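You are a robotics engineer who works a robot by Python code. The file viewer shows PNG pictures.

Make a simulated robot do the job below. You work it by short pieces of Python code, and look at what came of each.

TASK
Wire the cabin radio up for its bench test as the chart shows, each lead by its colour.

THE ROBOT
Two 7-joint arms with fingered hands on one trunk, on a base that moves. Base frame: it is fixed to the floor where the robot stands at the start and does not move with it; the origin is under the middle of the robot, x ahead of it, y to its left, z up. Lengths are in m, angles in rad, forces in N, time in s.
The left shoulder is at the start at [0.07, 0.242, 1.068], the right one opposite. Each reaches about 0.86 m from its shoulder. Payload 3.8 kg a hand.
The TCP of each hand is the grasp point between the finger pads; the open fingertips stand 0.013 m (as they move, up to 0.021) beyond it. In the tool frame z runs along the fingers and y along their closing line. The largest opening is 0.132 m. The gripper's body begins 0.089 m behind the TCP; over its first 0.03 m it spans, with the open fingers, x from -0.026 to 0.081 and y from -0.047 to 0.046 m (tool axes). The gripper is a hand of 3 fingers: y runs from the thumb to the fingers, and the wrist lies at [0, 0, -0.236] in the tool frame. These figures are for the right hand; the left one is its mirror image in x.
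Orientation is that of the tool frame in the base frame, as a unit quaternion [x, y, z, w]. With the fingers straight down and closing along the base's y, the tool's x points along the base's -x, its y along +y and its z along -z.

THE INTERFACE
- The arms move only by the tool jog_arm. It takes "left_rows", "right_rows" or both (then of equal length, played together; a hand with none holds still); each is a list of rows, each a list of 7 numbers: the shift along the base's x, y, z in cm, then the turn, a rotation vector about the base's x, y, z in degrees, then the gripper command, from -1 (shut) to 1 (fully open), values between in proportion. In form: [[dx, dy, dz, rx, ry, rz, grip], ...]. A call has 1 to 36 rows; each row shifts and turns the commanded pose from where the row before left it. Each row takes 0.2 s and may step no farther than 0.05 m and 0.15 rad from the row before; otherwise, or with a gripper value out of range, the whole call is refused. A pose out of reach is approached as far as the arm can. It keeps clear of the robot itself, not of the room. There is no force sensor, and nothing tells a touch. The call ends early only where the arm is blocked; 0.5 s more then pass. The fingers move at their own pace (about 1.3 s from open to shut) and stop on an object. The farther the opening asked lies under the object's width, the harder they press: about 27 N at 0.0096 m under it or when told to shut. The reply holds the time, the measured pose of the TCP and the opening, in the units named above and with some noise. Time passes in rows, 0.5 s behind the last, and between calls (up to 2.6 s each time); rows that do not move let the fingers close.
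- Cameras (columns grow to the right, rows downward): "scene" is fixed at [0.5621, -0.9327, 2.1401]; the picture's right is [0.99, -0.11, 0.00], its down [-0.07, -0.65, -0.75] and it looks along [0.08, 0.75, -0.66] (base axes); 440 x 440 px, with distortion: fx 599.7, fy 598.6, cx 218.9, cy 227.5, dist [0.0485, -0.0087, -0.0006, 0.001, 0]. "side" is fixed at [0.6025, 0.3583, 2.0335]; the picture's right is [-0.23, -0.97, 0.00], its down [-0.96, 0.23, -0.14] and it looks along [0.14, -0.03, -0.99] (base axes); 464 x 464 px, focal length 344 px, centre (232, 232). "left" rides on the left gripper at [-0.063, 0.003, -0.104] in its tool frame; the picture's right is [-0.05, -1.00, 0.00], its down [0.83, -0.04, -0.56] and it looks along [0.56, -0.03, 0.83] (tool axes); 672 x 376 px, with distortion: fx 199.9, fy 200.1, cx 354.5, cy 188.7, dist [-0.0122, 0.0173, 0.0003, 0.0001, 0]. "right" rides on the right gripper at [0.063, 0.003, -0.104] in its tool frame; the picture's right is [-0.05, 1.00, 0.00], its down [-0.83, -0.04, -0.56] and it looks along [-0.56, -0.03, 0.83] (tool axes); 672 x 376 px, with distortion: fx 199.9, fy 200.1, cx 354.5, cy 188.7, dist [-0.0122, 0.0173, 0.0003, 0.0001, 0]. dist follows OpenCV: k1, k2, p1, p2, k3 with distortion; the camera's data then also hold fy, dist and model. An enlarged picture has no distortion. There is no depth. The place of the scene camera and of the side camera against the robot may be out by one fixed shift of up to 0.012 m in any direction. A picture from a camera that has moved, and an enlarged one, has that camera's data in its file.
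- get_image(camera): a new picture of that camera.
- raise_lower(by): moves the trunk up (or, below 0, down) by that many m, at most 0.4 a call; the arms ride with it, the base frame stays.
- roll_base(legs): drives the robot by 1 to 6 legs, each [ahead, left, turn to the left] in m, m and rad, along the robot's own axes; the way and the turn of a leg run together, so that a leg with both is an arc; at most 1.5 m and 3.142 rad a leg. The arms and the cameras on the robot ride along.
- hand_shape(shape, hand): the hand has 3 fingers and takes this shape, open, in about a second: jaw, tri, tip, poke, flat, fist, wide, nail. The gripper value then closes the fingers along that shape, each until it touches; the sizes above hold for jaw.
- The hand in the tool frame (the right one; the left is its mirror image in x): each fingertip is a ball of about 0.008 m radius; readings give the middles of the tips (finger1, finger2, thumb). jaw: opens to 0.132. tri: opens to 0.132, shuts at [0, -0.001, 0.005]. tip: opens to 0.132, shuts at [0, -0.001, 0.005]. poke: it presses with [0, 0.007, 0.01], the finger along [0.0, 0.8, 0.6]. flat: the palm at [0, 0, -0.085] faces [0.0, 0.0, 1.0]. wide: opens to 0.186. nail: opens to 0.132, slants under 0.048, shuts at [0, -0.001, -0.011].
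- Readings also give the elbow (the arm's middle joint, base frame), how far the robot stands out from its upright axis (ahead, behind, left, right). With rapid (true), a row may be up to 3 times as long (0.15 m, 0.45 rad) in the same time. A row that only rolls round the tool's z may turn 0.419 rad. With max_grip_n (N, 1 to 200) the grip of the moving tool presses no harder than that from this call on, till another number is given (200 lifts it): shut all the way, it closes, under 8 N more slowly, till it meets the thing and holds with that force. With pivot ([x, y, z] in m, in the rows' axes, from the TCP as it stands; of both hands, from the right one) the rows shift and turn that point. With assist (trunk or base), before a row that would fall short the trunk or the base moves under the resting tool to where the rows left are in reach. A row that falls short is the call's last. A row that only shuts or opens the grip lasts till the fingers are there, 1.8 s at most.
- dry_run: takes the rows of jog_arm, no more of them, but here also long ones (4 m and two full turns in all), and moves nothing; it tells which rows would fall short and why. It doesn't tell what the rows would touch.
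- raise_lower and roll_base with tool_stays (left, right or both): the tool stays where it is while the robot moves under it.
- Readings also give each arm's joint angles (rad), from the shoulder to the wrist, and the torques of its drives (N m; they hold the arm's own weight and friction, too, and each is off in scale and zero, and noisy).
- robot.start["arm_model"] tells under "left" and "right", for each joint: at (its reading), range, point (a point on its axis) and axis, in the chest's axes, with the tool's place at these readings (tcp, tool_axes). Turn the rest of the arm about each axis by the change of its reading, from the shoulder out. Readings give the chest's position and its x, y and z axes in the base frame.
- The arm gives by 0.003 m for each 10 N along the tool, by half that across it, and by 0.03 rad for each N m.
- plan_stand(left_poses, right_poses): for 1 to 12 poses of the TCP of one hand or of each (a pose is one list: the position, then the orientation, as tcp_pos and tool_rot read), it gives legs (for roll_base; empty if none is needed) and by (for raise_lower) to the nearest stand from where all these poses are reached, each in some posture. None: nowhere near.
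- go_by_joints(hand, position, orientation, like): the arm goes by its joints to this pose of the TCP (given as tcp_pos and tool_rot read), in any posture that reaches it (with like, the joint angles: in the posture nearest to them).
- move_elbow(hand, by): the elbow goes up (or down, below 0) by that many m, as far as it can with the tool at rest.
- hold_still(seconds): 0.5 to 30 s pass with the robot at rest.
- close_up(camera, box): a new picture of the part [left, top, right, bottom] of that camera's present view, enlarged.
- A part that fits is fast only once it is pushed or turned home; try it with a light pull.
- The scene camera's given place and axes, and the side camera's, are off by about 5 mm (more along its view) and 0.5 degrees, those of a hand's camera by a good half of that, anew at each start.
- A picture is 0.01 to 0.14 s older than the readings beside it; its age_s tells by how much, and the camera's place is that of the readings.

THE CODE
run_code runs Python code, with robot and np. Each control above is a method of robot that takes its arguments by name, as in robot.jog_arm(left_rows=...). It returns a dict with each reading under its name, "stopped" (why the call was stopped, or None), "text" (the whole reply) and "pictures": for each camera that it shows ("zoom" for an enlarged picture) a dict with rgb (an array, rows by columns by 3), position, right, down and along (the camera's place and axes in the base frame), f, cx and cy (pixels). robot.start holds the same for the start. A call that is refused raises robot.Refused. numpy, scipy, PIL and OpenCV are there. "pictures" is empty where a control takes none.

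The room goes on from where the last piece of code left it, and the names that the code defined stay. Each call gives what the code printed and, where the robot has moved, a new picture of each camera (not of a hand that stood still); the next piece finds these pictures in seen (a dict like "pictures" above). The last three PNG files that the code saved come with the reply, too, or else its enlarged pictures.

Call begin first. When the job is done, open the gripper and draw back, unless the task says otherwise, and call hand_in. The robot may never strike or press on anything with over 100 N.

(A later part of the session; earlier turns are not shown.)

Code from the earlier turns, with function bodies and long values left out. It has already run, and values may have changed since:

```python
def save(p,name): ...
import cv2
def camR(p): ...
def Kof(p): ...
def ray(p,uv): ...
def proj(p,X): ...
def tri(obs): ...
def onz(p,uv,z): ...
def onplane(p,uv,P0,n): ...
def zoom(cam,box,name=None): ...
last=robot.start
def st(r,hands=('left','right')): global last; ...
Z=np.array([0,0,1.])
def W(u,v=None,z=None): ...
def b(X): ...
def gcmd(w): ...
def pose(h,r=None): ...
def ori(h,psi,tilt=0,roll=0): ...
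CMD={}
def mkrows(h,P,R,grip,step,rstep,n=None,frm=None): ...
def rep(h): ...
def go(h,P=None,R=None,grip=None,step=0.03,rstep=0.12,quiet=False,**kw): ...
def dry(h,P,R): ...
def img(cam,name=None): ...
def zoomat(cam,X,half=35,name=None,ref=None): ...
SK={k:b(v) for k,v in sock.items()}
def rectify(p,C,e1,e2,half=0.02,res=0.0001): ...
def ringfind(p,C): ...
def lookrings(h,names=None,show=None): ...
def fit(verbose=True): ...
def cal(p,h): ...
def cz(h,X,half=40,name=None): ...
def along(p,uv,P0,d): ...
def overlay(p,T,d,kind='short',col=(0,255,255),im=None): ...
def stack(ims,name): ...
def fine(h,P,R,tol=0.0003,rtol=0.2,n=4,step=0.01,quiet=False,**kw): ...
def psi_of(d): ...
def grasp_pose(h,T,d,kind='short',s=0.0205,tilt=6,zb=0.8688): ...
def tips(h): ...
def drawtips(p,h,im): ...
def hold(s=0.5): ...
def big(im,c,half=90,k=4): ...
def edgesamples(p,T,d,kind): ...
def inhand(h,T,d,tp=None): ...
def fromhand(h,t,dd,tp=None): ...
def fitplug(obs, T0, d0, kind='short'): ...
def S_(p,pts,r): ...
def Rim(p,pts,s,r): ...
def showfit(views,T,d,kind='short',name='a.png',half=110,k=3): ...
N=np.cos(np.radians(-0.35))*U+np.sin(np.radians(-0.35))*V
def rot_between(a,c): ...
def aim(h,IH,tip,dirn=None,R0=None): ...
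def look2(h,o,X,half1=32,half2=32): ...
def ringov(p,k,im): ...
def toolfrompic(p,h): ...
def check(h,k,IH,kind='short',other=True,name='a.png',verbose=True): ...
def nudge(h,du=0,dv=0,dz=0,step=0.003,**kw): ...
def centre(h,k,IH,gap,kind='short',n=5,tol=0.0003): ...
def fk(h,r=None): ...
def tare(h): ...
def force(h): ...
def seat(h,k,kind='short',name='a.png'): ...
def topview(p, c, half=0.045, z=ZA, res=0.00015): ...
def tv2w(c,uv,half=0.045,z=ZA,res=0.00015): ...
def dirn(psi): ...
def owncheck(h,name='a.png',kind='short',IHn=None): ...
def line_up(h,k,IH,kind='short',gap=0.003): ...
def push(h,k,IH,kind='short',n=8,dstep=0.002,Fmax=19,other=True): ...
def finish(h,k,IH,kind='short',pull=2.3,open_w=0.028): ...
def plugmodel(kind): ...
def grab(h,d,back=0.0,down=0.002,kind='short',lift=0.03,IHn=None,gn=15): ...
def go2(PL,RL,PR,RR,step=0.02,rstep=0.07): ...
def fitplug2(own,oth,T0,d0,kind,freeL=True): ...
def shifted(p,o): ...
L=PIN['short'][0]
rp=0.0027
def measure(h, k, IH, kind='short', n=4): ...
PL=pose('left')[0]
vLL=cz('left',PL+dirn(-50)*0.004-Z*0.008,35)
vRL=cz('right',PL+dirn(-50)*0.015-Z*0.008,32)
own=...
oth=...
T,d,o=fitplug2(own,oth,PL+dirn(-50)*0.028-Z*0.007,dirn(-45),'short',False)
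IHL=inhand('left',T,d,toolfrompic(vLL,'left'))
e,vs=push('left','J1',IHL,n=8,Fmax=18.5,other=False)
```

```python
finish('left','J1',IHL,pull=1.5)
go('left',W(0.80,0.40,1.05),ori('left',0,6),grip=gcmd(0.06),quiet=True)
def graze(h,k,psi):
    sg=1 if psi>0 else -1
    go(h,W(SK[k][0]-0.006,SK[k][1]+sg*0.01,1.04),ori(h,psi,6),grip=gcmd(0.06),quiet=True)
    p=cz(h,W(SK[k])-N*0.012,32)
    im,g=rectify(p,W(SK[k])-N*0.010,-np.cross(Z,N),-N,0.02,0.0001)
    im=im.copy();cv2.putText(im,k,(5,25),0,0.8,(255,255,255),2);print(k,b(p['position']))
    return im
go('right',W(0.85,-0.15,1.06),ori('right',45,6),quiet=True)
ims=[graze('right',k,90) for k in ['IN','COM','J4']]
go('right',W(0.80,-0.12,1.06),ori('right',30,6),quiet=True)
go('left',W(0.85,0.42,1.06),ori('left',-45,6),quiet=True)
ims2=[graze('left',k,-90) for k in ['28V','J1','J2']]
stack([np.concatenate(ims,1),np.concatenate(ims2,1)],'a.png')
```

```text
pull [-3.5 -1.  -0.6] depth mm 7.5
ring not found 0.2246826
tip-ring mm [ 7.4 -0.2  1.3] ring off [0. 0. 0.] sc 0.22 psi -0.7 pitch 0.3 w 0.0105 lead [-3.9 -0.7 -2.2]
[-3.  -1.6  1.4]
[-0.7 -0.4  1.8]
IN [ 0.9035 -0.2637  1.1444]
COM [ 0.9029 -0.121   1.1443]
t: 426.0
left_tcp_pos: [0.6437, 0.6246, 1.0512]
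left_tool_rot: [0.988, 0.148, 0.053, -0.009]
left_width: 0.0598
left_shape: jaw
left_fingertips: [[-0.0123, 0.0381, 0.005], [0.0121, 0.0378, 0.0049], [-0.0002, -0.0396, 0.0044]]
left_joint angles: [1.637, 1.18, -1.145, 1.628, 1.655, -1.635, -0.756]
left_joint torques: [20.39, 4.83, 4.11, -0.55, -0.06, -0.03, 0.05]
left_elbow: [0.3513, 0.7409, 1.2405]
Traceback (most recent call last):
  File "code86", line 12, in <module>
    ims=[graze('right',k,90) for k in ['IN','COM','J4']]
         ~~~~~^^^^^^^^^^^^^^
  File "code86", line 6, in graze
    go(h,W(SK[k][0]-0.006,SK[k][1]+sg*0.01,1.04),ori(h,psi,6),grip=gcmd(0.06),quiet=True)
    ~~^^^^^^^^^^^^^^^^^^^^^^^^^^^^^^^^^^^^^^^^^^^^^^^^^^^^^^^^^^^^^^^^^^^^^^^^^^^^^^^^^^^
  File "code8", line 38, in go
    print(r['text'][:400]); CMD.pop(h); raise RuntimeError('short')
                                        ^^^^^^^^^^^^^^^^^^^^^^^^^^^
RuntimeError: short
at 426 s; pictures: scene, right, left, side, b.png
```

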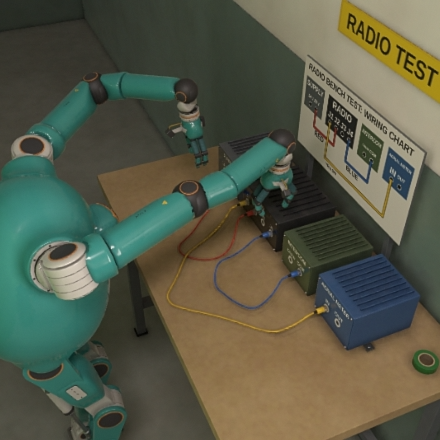

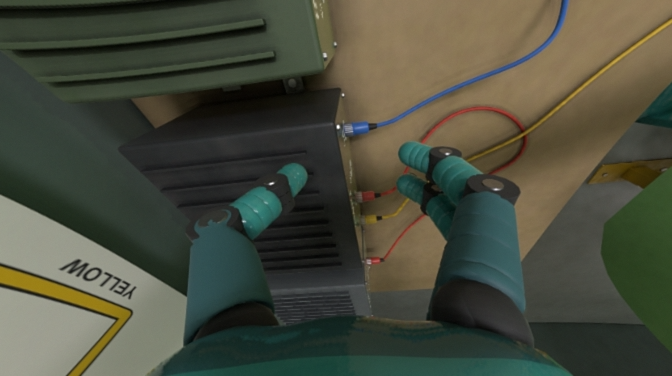

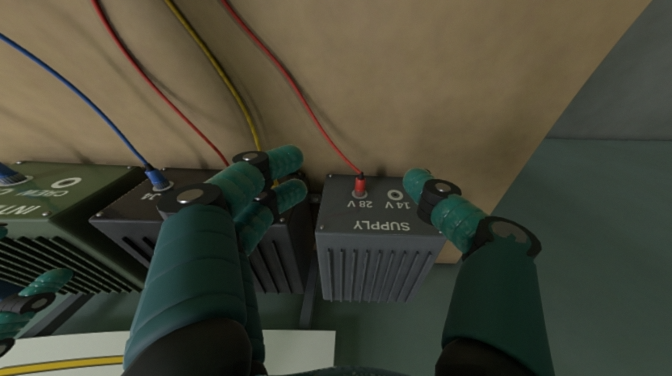

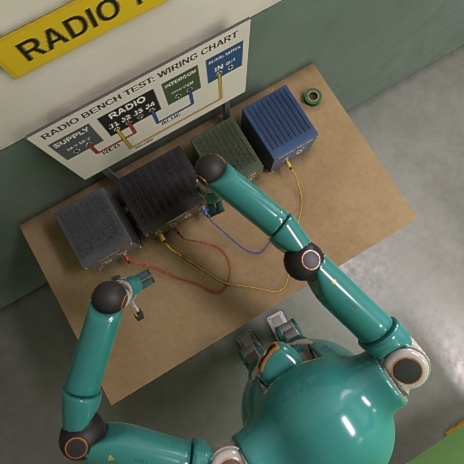

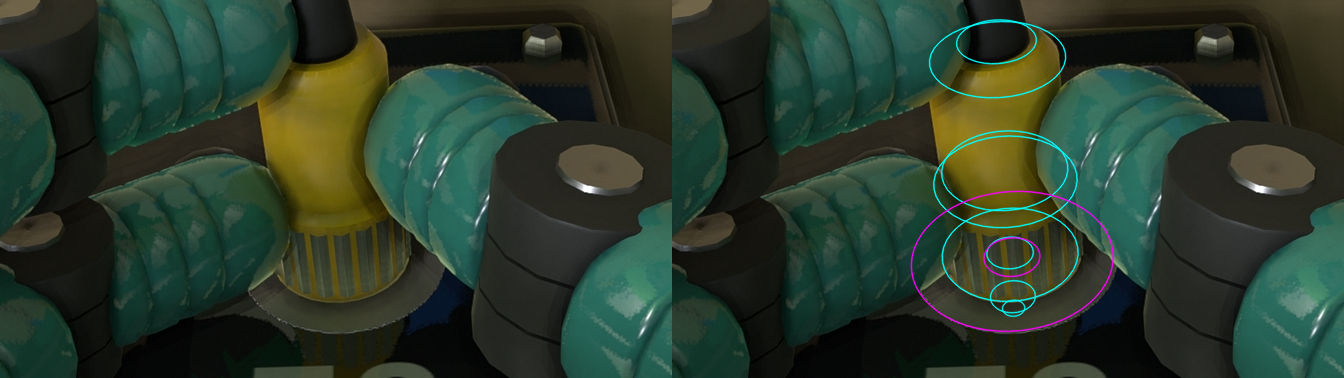

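```python
def gshot(h,k):
    p=cz(h,W(SK[k])-N*0.012,32)
    im,g=rectify(p,W(SK[k])-N*0.010,-np.cross(Z,N),-N,0.02,0.0001)
    im=im.copy();cv2.putText(im,k,(5,25),0,0.8,(255,255,255),2);print(k,b(p['position']))
    return im
def graze(h,k,psi,du=0.008):
    sg=1 if psi>0 else -1
    go(h,W(SK[k][0]+du,SK[k][1]+sg*0.0,1.04),ori(h,psi,6),grip=gcmd(0.06),quiet=True)
    return gshot(h,k)
i4=gshot('right','J4')
go('right',W(0.88,0.0,1.05),ori('right',90,6),quiet=True)
ims=[graze('right',k,90) for k in ['COM','IN']]+[i4]
go('right',W(0.78,-0.14,1.06),ori('right',20,6),quiet=True)
go('left',W(0.85,0.42,1.06),ori('left',-45,6),quiet=True)
ims2=[graze('left',k,-90,0.0) for k in ['28V','J1','J2']]
stack([np.concatenate(ims,1),np.concatenate(ims2,1)],'a.png')
```

```text
J4 [0.9044 0.0235 1.1412]
COM [ 0.9271 -0.133   1.1443]
t: 430.8
left_tcp_pos: [0.6431, 0.6251, 1.0518]
left_tool_rot: [0.987, 0.148, 0.053, -0.009]
left_width: 0.0598
left_shape: jaw
left_fingertips: [[-0.0123, 0.0381, 0.005], [0.0121, 0.0378, 0.0049], [-0.0002, -0.0396, 0.0044]]
left_joint angles: [1.641, 1.182, -1.143, 1.63, 1.655, -1.637, -0.754]
left_joint torques: [20.48, 3.85, 4.09, -1.18, 0.0, -0.05, 0.02]
left_elbow: [0.3513, 0.7409, 1.2405]
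r
Traceback (most recent call last):
  File "code87", line 13, in <module>
    ims=[graze('right',k,90) for k in ['COM','IN']]+[i4]
         ~~~~~^^^^^^^^^^^^^^
  File "code87", line 9, in graze
    go(h,W(SK[k][0]+du,SK[k][1]+sg*0.0,1.04),ori(h,psi,6),grip=gcmd(0.06),quiet=True)
    ~~^^^^^^^^^^^^^^^^^^^^^^^^^^^^^^^^^^^^^^^^^^^^^^^^^^^^^^^^^^^^^^^^^^^^^^^^^^^^^^^
  File "code8", line 38, in go
    print(r['text'][:400]); CMD.pop(h); raise RuntimeError('short')
                                        ^^^^^^^^^^^^^^^^^^^^^^^^^^^
RuntimeError: short
at 431 s; pictures: scene, right, side, 998_zoom.png, 1002_zoom.png
```

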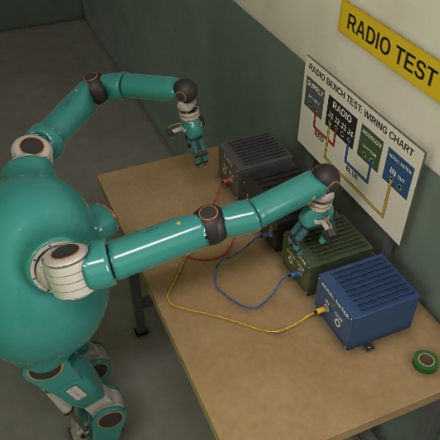

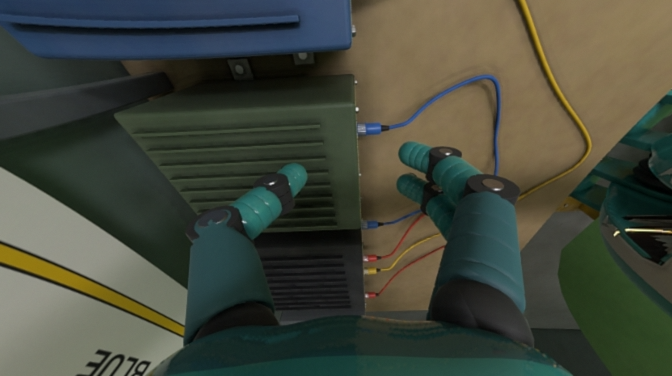

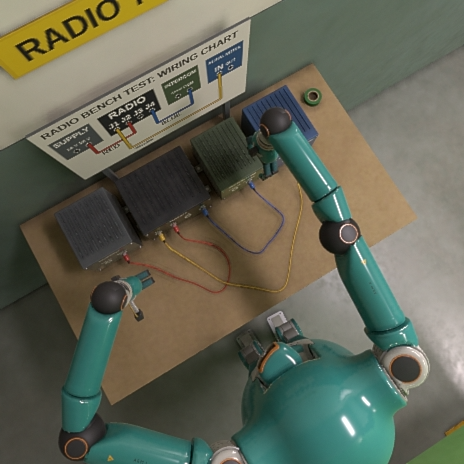

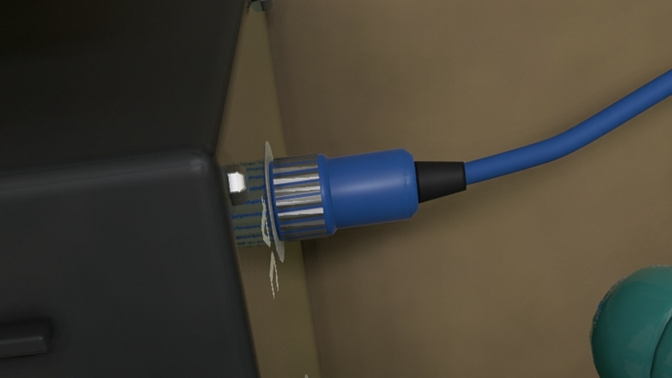

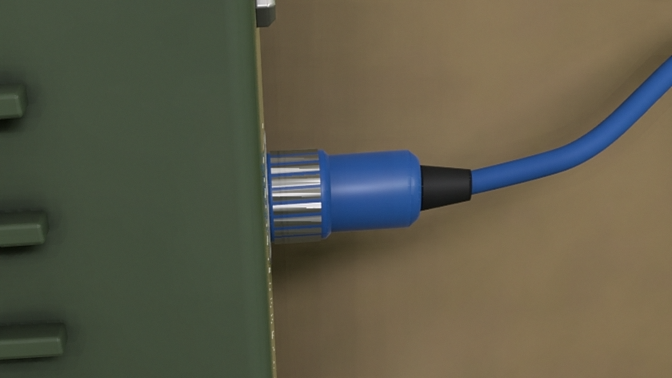

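```python
go('right',W(0.90,-0.20,1.04),ori('right',90,6),quiet=True)
iIN=gshot('right','IN')
go('right',W(0.78,-0.14,1.06),ori('right',20,6),quiet=True)
go('left',W(0.85,0.42,1.06),ori('left',-45,6),quiet=True)
ims2=[]
for k in ['28V','J1','J2']:
    go('left',W(0.91,SK[k][1]+0.01,1.03),ori('left',-90,6),quiet=True);ims2.append(gshot('left',k))
stack([np.concatenate([iIN,i4,i4*0],1),np.concatenate(ims2,1)],'a.png')
```

```text
IN [ 0.8926 -0.2747  1.1423]
28V [0.9112 0.5035 1.1245]
J1 [0.9118 0.37   1.1242]
J2 [0.9103 0.3166 1.1245]
at 441 s; pictures: scene, right, left, side, a.png
```

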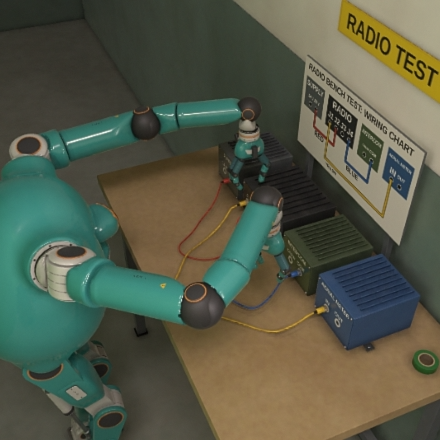

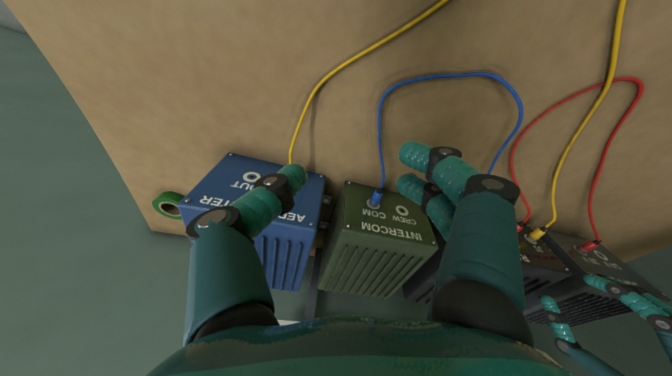

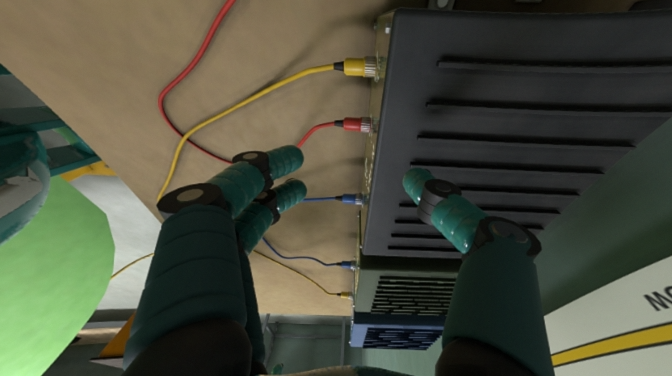

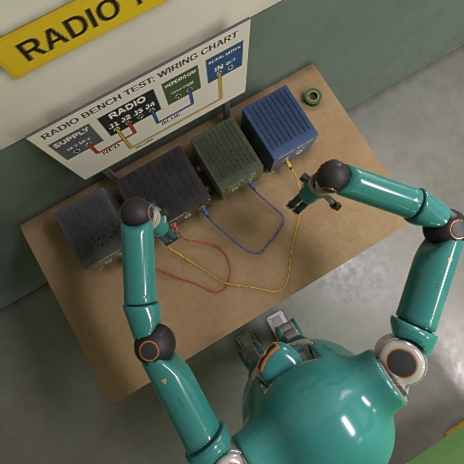

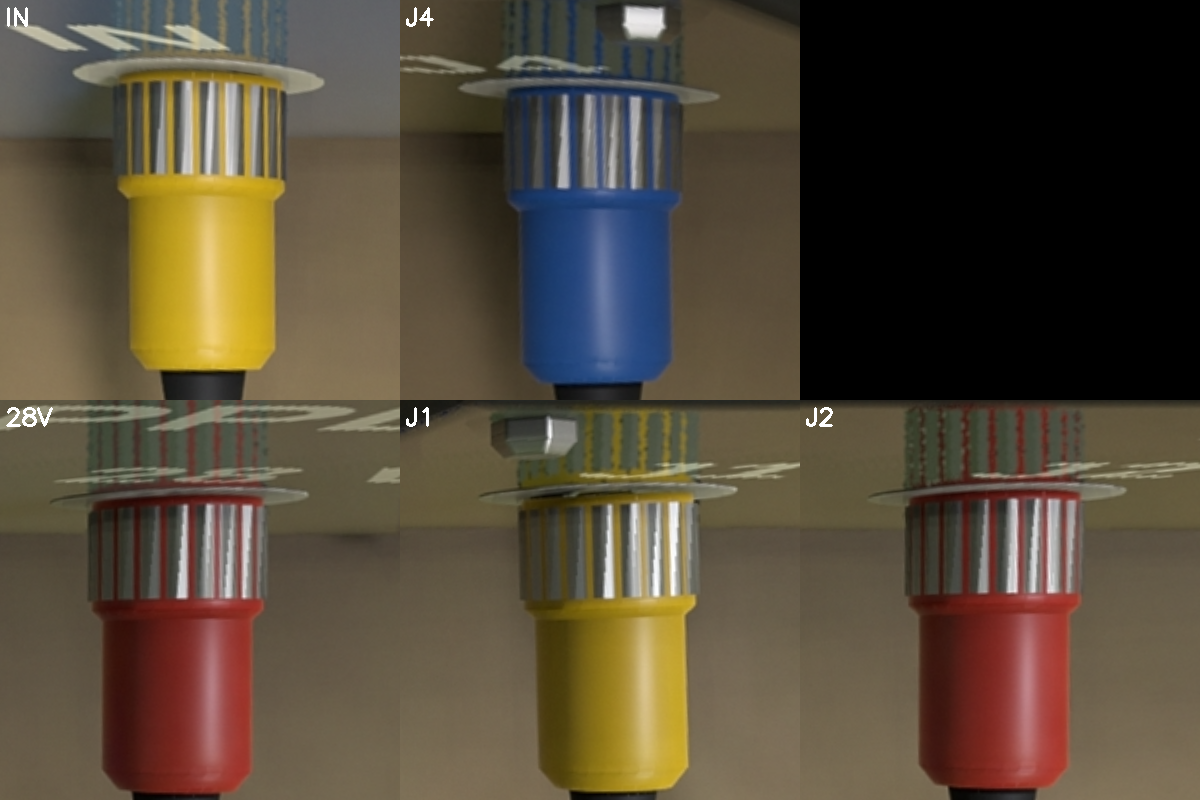

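```python
dd=np.array([0.975,-0.172,0.139]);dd/=np.linalg.norm(dd)
IH2=(np.array([0,0.0005,0.0065])+dd*(0.0200+0.0092),dd)
P,R=aim('left',IH2,W(SK['J1'])+N*0.0087,R0=ori('left',-10,8))
go('left',W(0.86,0.30,1.04),ori('left',-30,8),grip=gcmd(0.028),quiet=True)
go('left',P-N*0.02+Z*0.04,R,quiet=True,step=0.015)
go('left',P-N*0.002+Z*0.022,R,quiet=True,step=0.006);tare('left')
go('left',P-N*0.002,R,quiet=True,step=0.005);print(force('left'))
e,vs=check('left','J1',IH2,other=False)
```

```text
[ 0.2  0.2 -0.1]
ring not found 0.45756653
tip-ring mm [10.4  1.7  0.2] ring off [0. 0. 0.] sc 0.46 psi -0.5 pitch 0.1 w 0.0273 lead [-3.7 -1.8 -0.2]
at 447 s; pictures: scene, left, side, a.png
```

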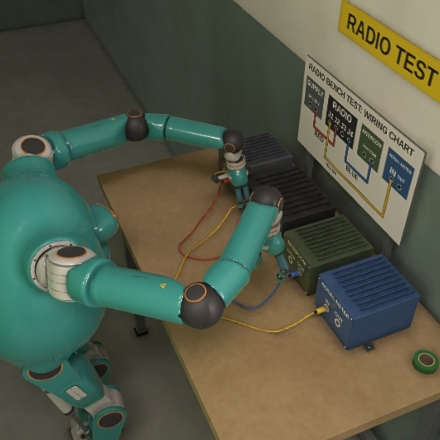

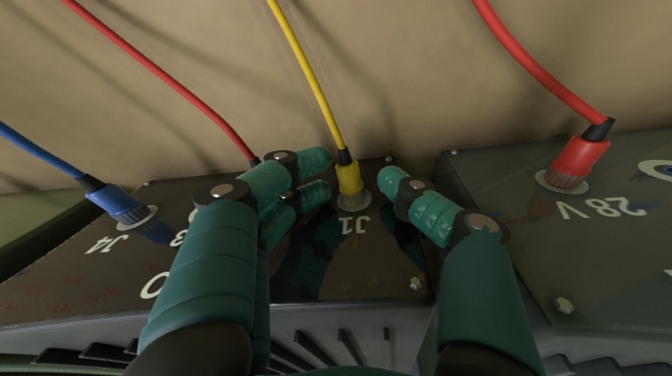

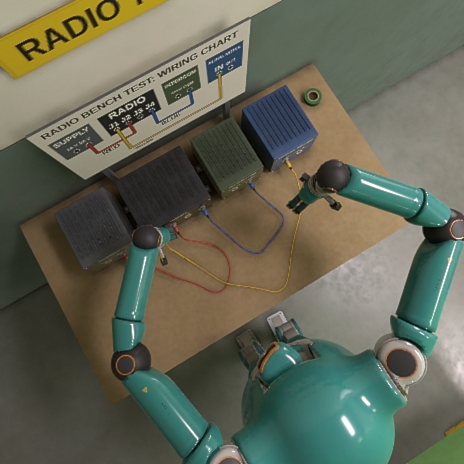

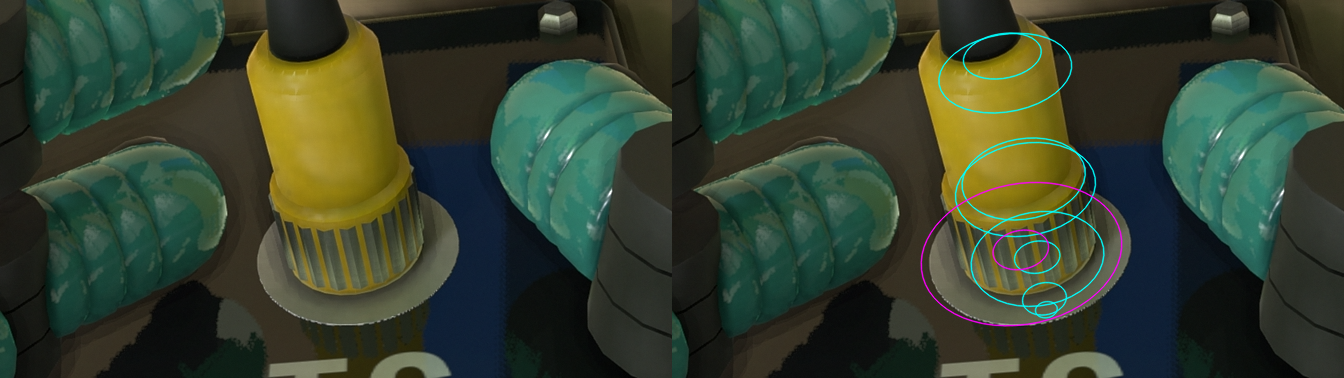

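```python
nudge('left',-0.0022,-0.0018,0)
check('left','J1',IH2,other=False,name='b.png');tare('left')
go('left',grip=-1,max_grip_n=15,quiet=True);hold();print(force('left'),last['left_width'])
check('left','J1',IH2,other=False,name='c.png')
for i in range(7):
    nudge('left',0.0015,step=0.001);F=force('left');print(F,last['left_width'])
    if F[0]>20: break
e,vs=check('left','J1',IH2,other=False,name='a.png')
```

```text
ring not found 0.45446098
tip-ring mm [ 8.1 -0.3  1.5] ring off [0. 0. 0.] sc 0.45 psi -0.5 pitch 0.1 w 0.0273 lead [-3.6 -1.6 -1.5]
[ 0.4 -1.4 -0.1] 0.0093
ring not found 0.2887637
tip-ring mm [7.8 0.3 0.6] ring off [0. 0. 0.] sc 0.29 psi -0.3 pitch -0.1 w 0.0093 lead [-3.3 -2.1 -0.6]
[ 3.6 -3.4 -0.2] 0.0092
[ 7.3 -4.5 -1.4] 0.0094
[ 8.3 -4.3 -1.8] 0.0076
[10.7 -4.9 -2. ] 0.0088
[14.4 -5.4 -4.5] 0.0086
[15.1 -6.6 -4.6] 0.0089
[20.5 -7.6 -5.3] 0.009
ring not found 0.25817117
tip-ring mm [11.3 -0.5  0.2] ring off [0. 0. 0.] sc 0.26 psi -0.5 pitch -0.7 w 0.009 lead [ 3.6 -1.5 -0.6]
at 455 s; pictures: scene, left, side, b.png, c.png, a.png
```

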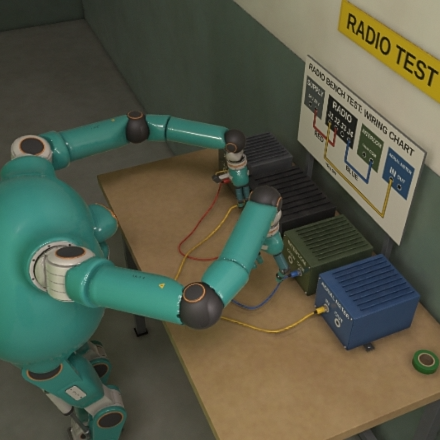

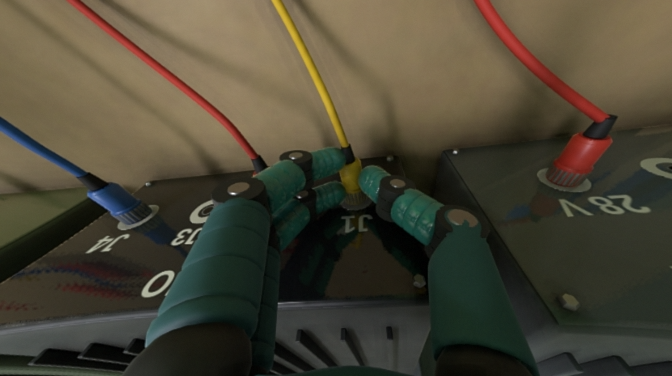

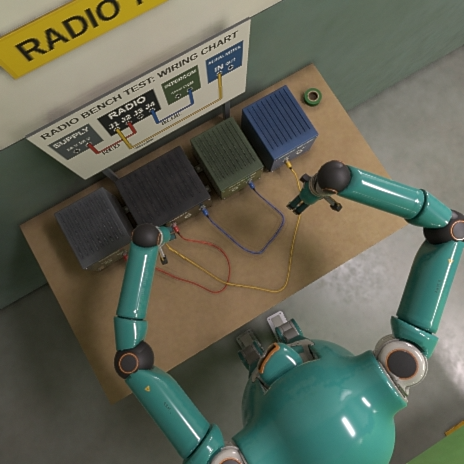

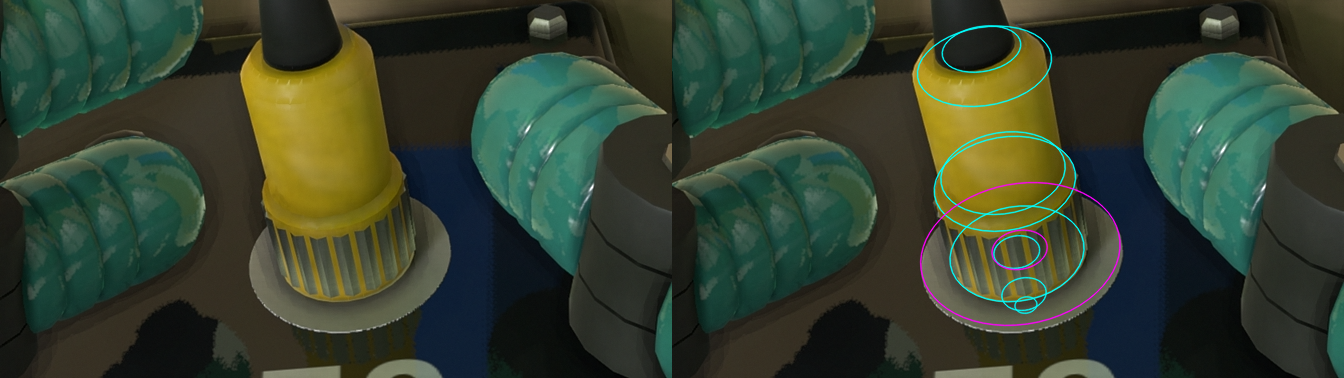

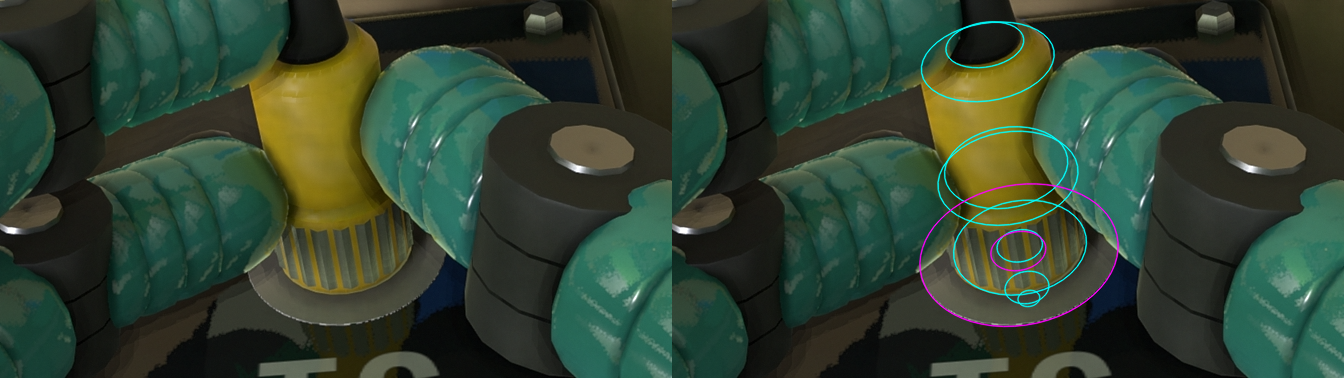

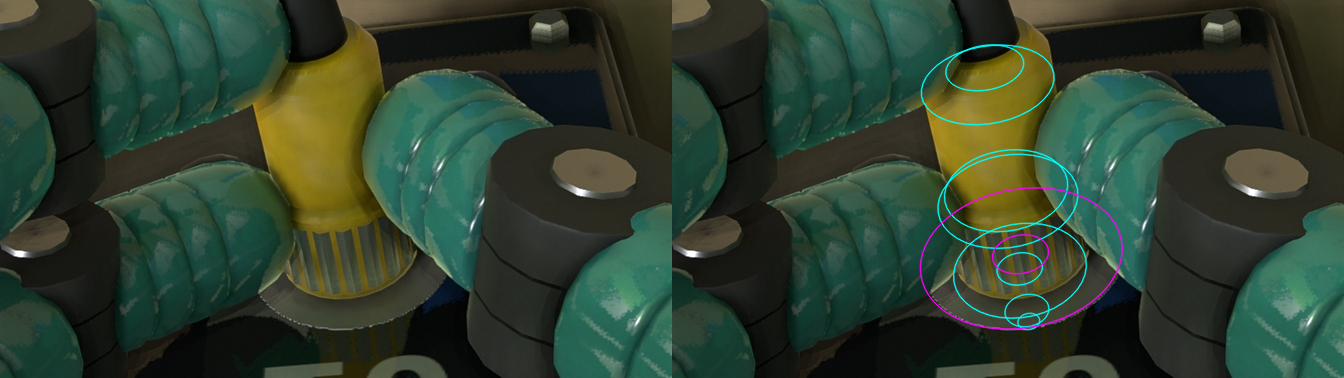

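```python
nudge('left',-0.007,step=0.002);print(force('left'))
go('left',grip=gcmd(0.026),quiet=True)
nudge('left',-0.0055,0,0.0005)
check('left','J1',IH2,other=False,name='b.png');tare('left')
go('left',grip=-1,max_grip_n=26,quiet=True);hold();print(force('left'),last['left_width'])
check('left','J1',IH2,other=False,name='c.png')
for i in range(7):
    nudge('left',0.0015,step=0.001);F=force('left');print(F,last['left_width'])
    if F[0]>20: break
e,vs=check('left','J1',IH2,other=False,name='a.png')
```

```text
[ 3.  -3.6 -2.5]
ring not found 0.44698656
tip-ring mm [ 4.4 -0.2  2. ] ring off [0. 0. 0.] sc 0.45 psi -0.5 pitch 0.1 w 0.0259 lead [-1.9 -1.7 -1.4]
[ 0.6 -0.1 -0.7] 0.0059
ring not found 0.249096
tip-ring mm [ 4.3 -0.4  2.1] ring off [0. 0. 0.] sc 0.25 psi -0.5 pitch 0.0 w 0.0059 lead [-1.8 -1.4 -1.6]
[ 5.  -1.  -0.4] 0.0059
[ 7.4 -2.3 -0.8] 0.0059
[ 8.6 -1.7 -0.9] 0.0059
[10.9 -2.9 -3. ] 0.0062
[10.9 -3.6 -2.9] 0.0062
[14.1 -4.  -3.1] 0.0069
[15.5 -4.8 -4.6] 0.0063
ring not found 0.2608209
tip-ring mm [ 9.7 -1.5  1.8] ring off [0. 0. 0.] sc 0.26 psi -0.5 pitch -0.6 w 0.0063 lead [ 3.3 -0.4 -1.6]
at 464 s; pictures: scene, side, b.png, c.png, a.png
```

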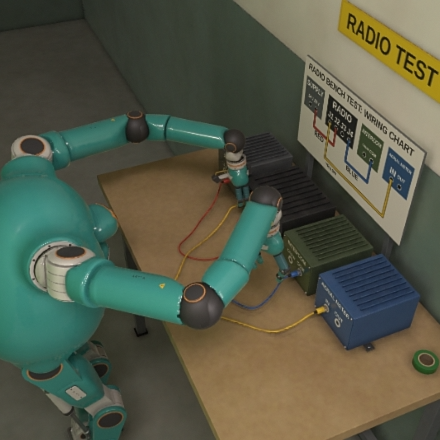

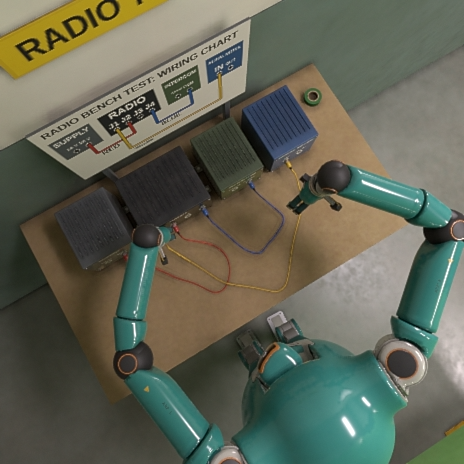

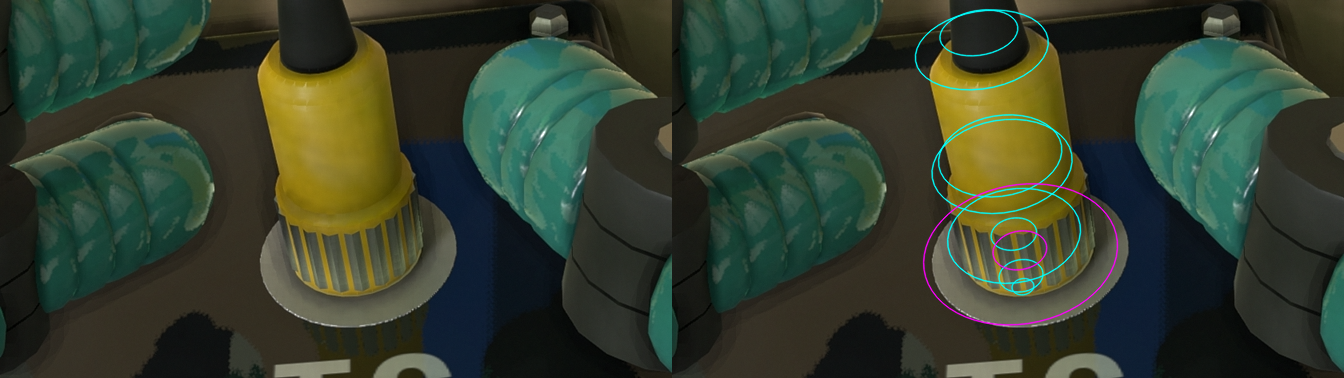

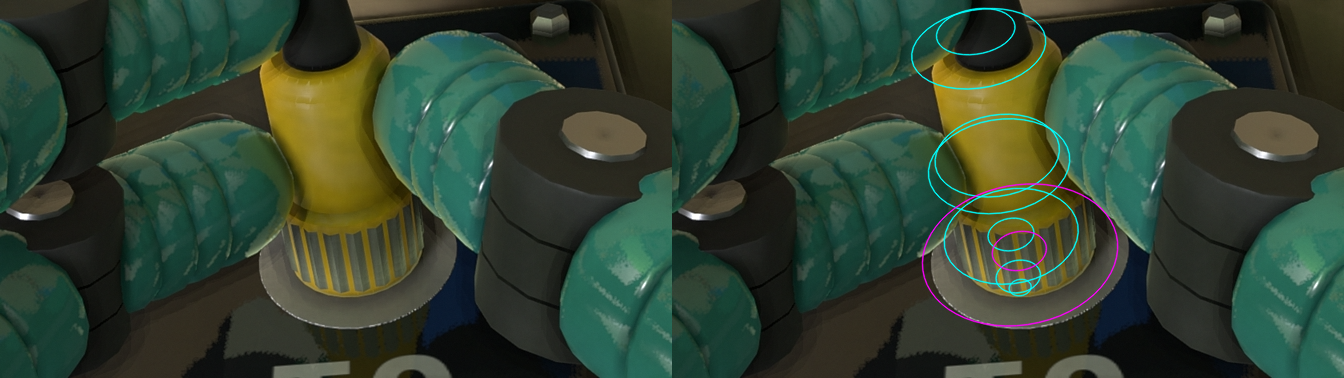

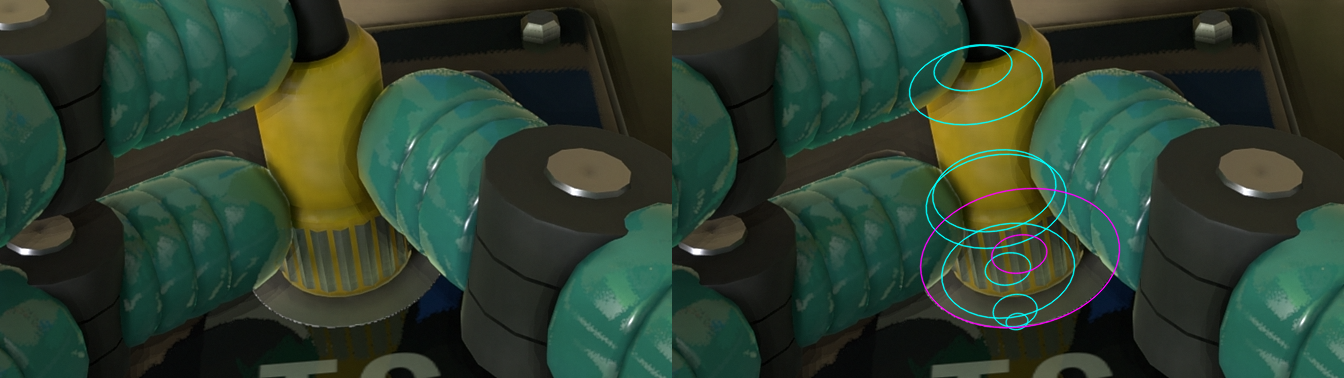

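```python
for i in range(3):
    nudge('left',0.0012,step=0.001);F=force('left');print(F,last['left_width'])
    if F[0]>23: break
e,vs=check('left','J1',IH2,other=False,name='b.png')
for i in range(8):
    if force('left')[0]<4: break
    nudge('left',-0.002)
print(force('left'))
go('left',grip=gcmd(0.028),quiet=True)
nudge('left',-0.003);nudge('left',-0.004,0,0.04,step=0.008)
go('left',W(0.86,0.32,1.04),ori('left',-45,6),grip=gcmd(0.06),quiet=True)
ims2=[]
for k in ['J1','J2']:
    go('left',W(0.918,SK[k][1]-0.02,1.03),ori('left',-90,6),quiet=True);ims2.append(cv2.resize(gshot('left',k),(660,660),interpolation=cv2.INTER_CUBIC))
stack([np.concatenate(ims2,1)],'a.png')
```

```text
[18.8 -5.4 -5.2] 0.0064
[21.7 -6.4 -5.8] 0.0064
[24.7 -7.4 -6.4] 0.0064
ring not found 0.19803149
tip-ring mm [9.8 0.1 2.4] ring off [0. 0. 0.] sc 0.20 psi -0.5 pitch -0.8 w 0.0064 lead [ 6.7 -2.  -2.3]
[ 1.8 -0.3 -2.9]
J1 [0.918  0.3404 1.1242]
t: 477.6
left_tcp_pos: [0.8097, 0.488, 1.0323]
left_tool_rot: [0.804, -0.592, 0.045, 0.03]
left_width: 0.0597
left_shape: jaw
left_fingertips: [[-0.0121, 0.0381, 0.0049], [0.0123, 0.0372, 0.0049], [-0.0002, -0.0388, 0.0039]]
left_joint angles: [1.895, 0.236, -1.265, 0.143, 1.689, -1.651, -2.829]
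left_joint torques: [25.92, 5.5, 0.64, 0.7, 0.0, 0.15, 0.05]
left_elbow: [0.5073, 0.4817, 1.2332]
left 
Traceback (most recent call last):
  File "code92", line 15, in <module>
    go('left',W(0.918,SK[k][1]-0.02,1.03),ori('left',-90,6),quiet=True);ims2.append(cv2.resize(gshot('left',k),(660,660),interpolation=cv2.INTER_CUBIC))
    ~~^^^^^^^^^^^^^^^^^^^^^^^^^^^^^^^^^^^^^^^^^^^^^^^^^^^^^^^^^^^^^^^^^
  File "code8", line 38, in go
    print(r['text'][:400]); CMD.pop(h); raise RuntimeError('short')
                                        ^^^^^^^^^^^^^^^^^^^^^^^^^^^
RuntimeError: short
at 478 s; pictures: scene, left, side, b.png
```

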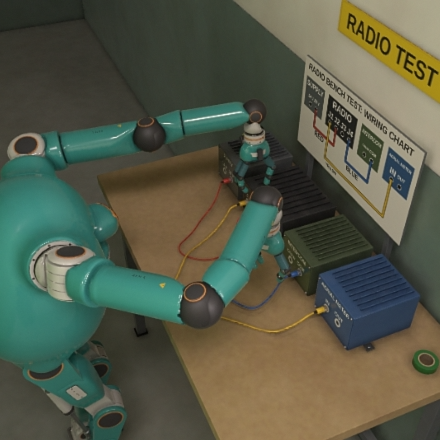

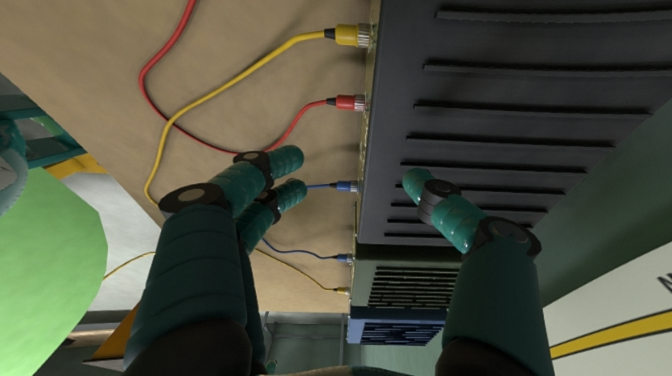

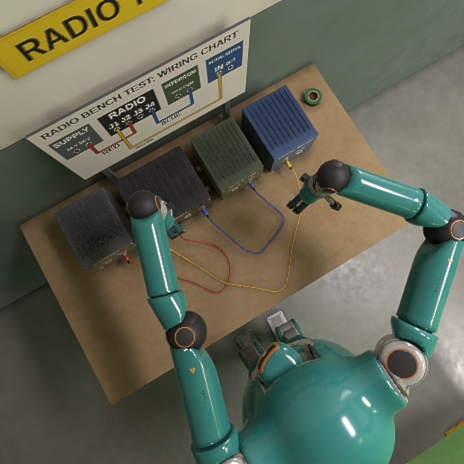

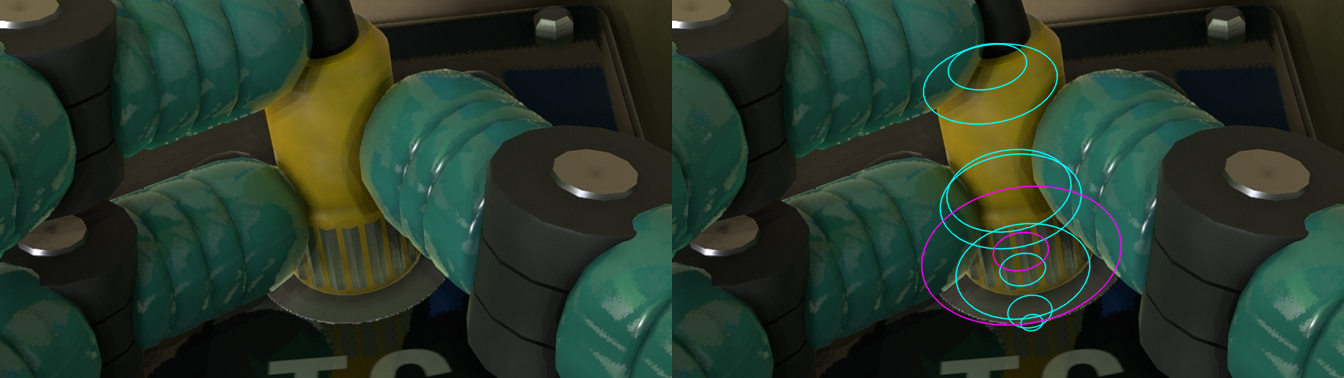

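```python
ims2.append(cv2.resize(gshot('left','J2'),(660,660),interpolation=cv2.INTER_CUBIC))
stack([np.concatenate(ims2,1)],'a.png')
```

```text
J2 [0.9164 0.2949 1.1262]
at 478 s; pictures: a.png
```

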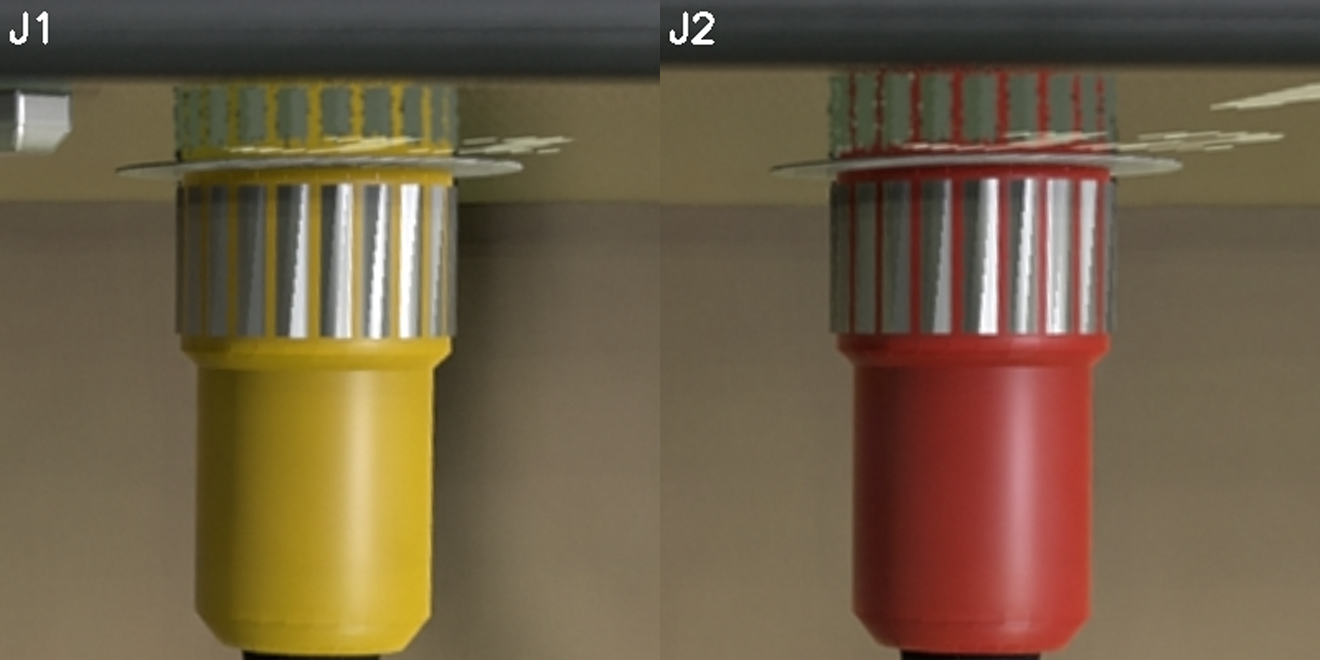

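```python
go('left',W(0.80,0.34,1.10),ori('left',-30,6),quiet=True)
go('left',W(0.68,0.38,1.12),ori('left',0,20),grip=1,quiet=True)
go('right',W(0.68,-0.08,1.12),ori('right',0,20),grip=1,quiet=True)
hold(5)
a=cz('left',W(0.93,0.28,0.915),55);c=cz('right',W(0.93,-0.06,0.915),65)
stack([a['rgb'][::-1,::-1],c['rgb'][::-1,::-1]],'a.png')
r=st(robot.roll_base(legs=[[-0.2,0,0]]));CMD.clear();hold(3)
zoom('scene',[295,60,425,250],'b.png');zoom('side',[50,70,340,330],'c.png')
```

```text
at 493 s; pictures: scene, right, left, side, a.png, b.png, c.png
```

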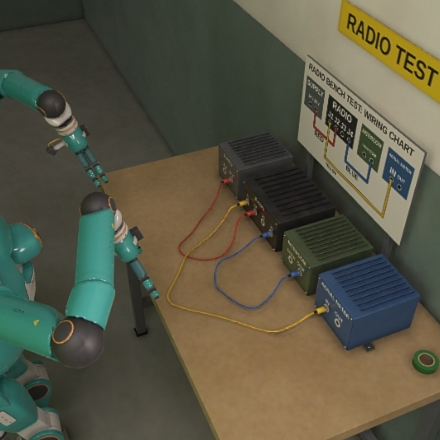

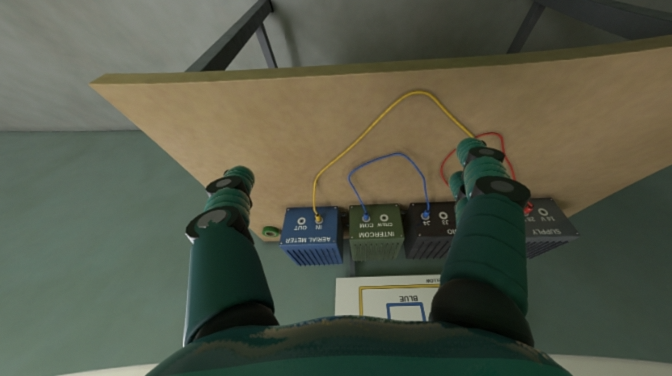

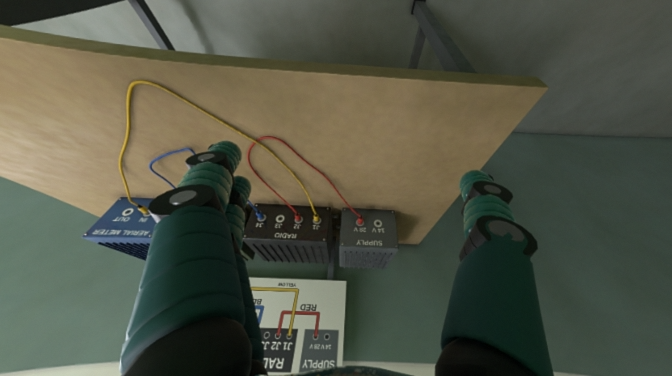

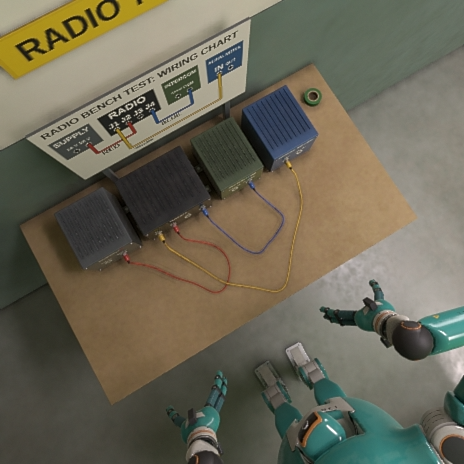

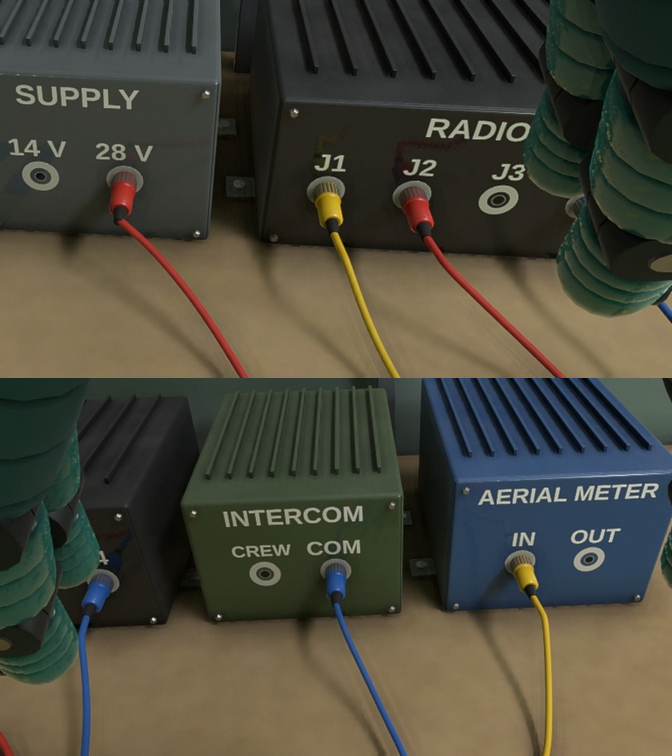

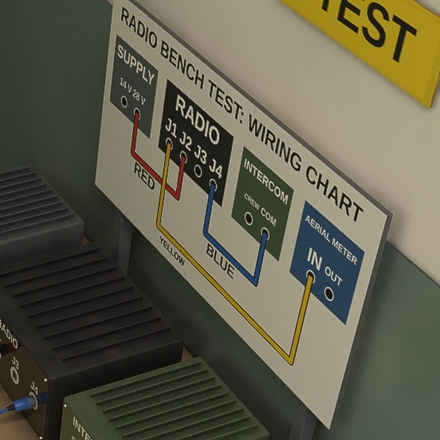

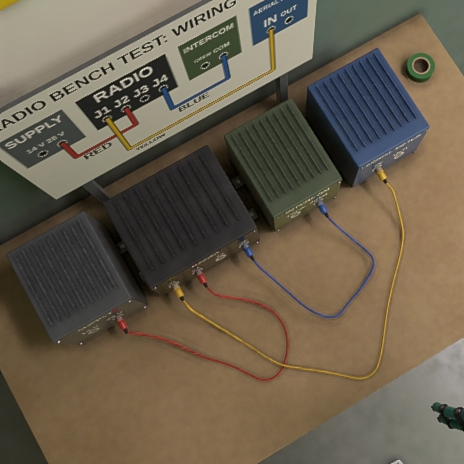

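Request:
hand_in()

```text
Handed in.
```

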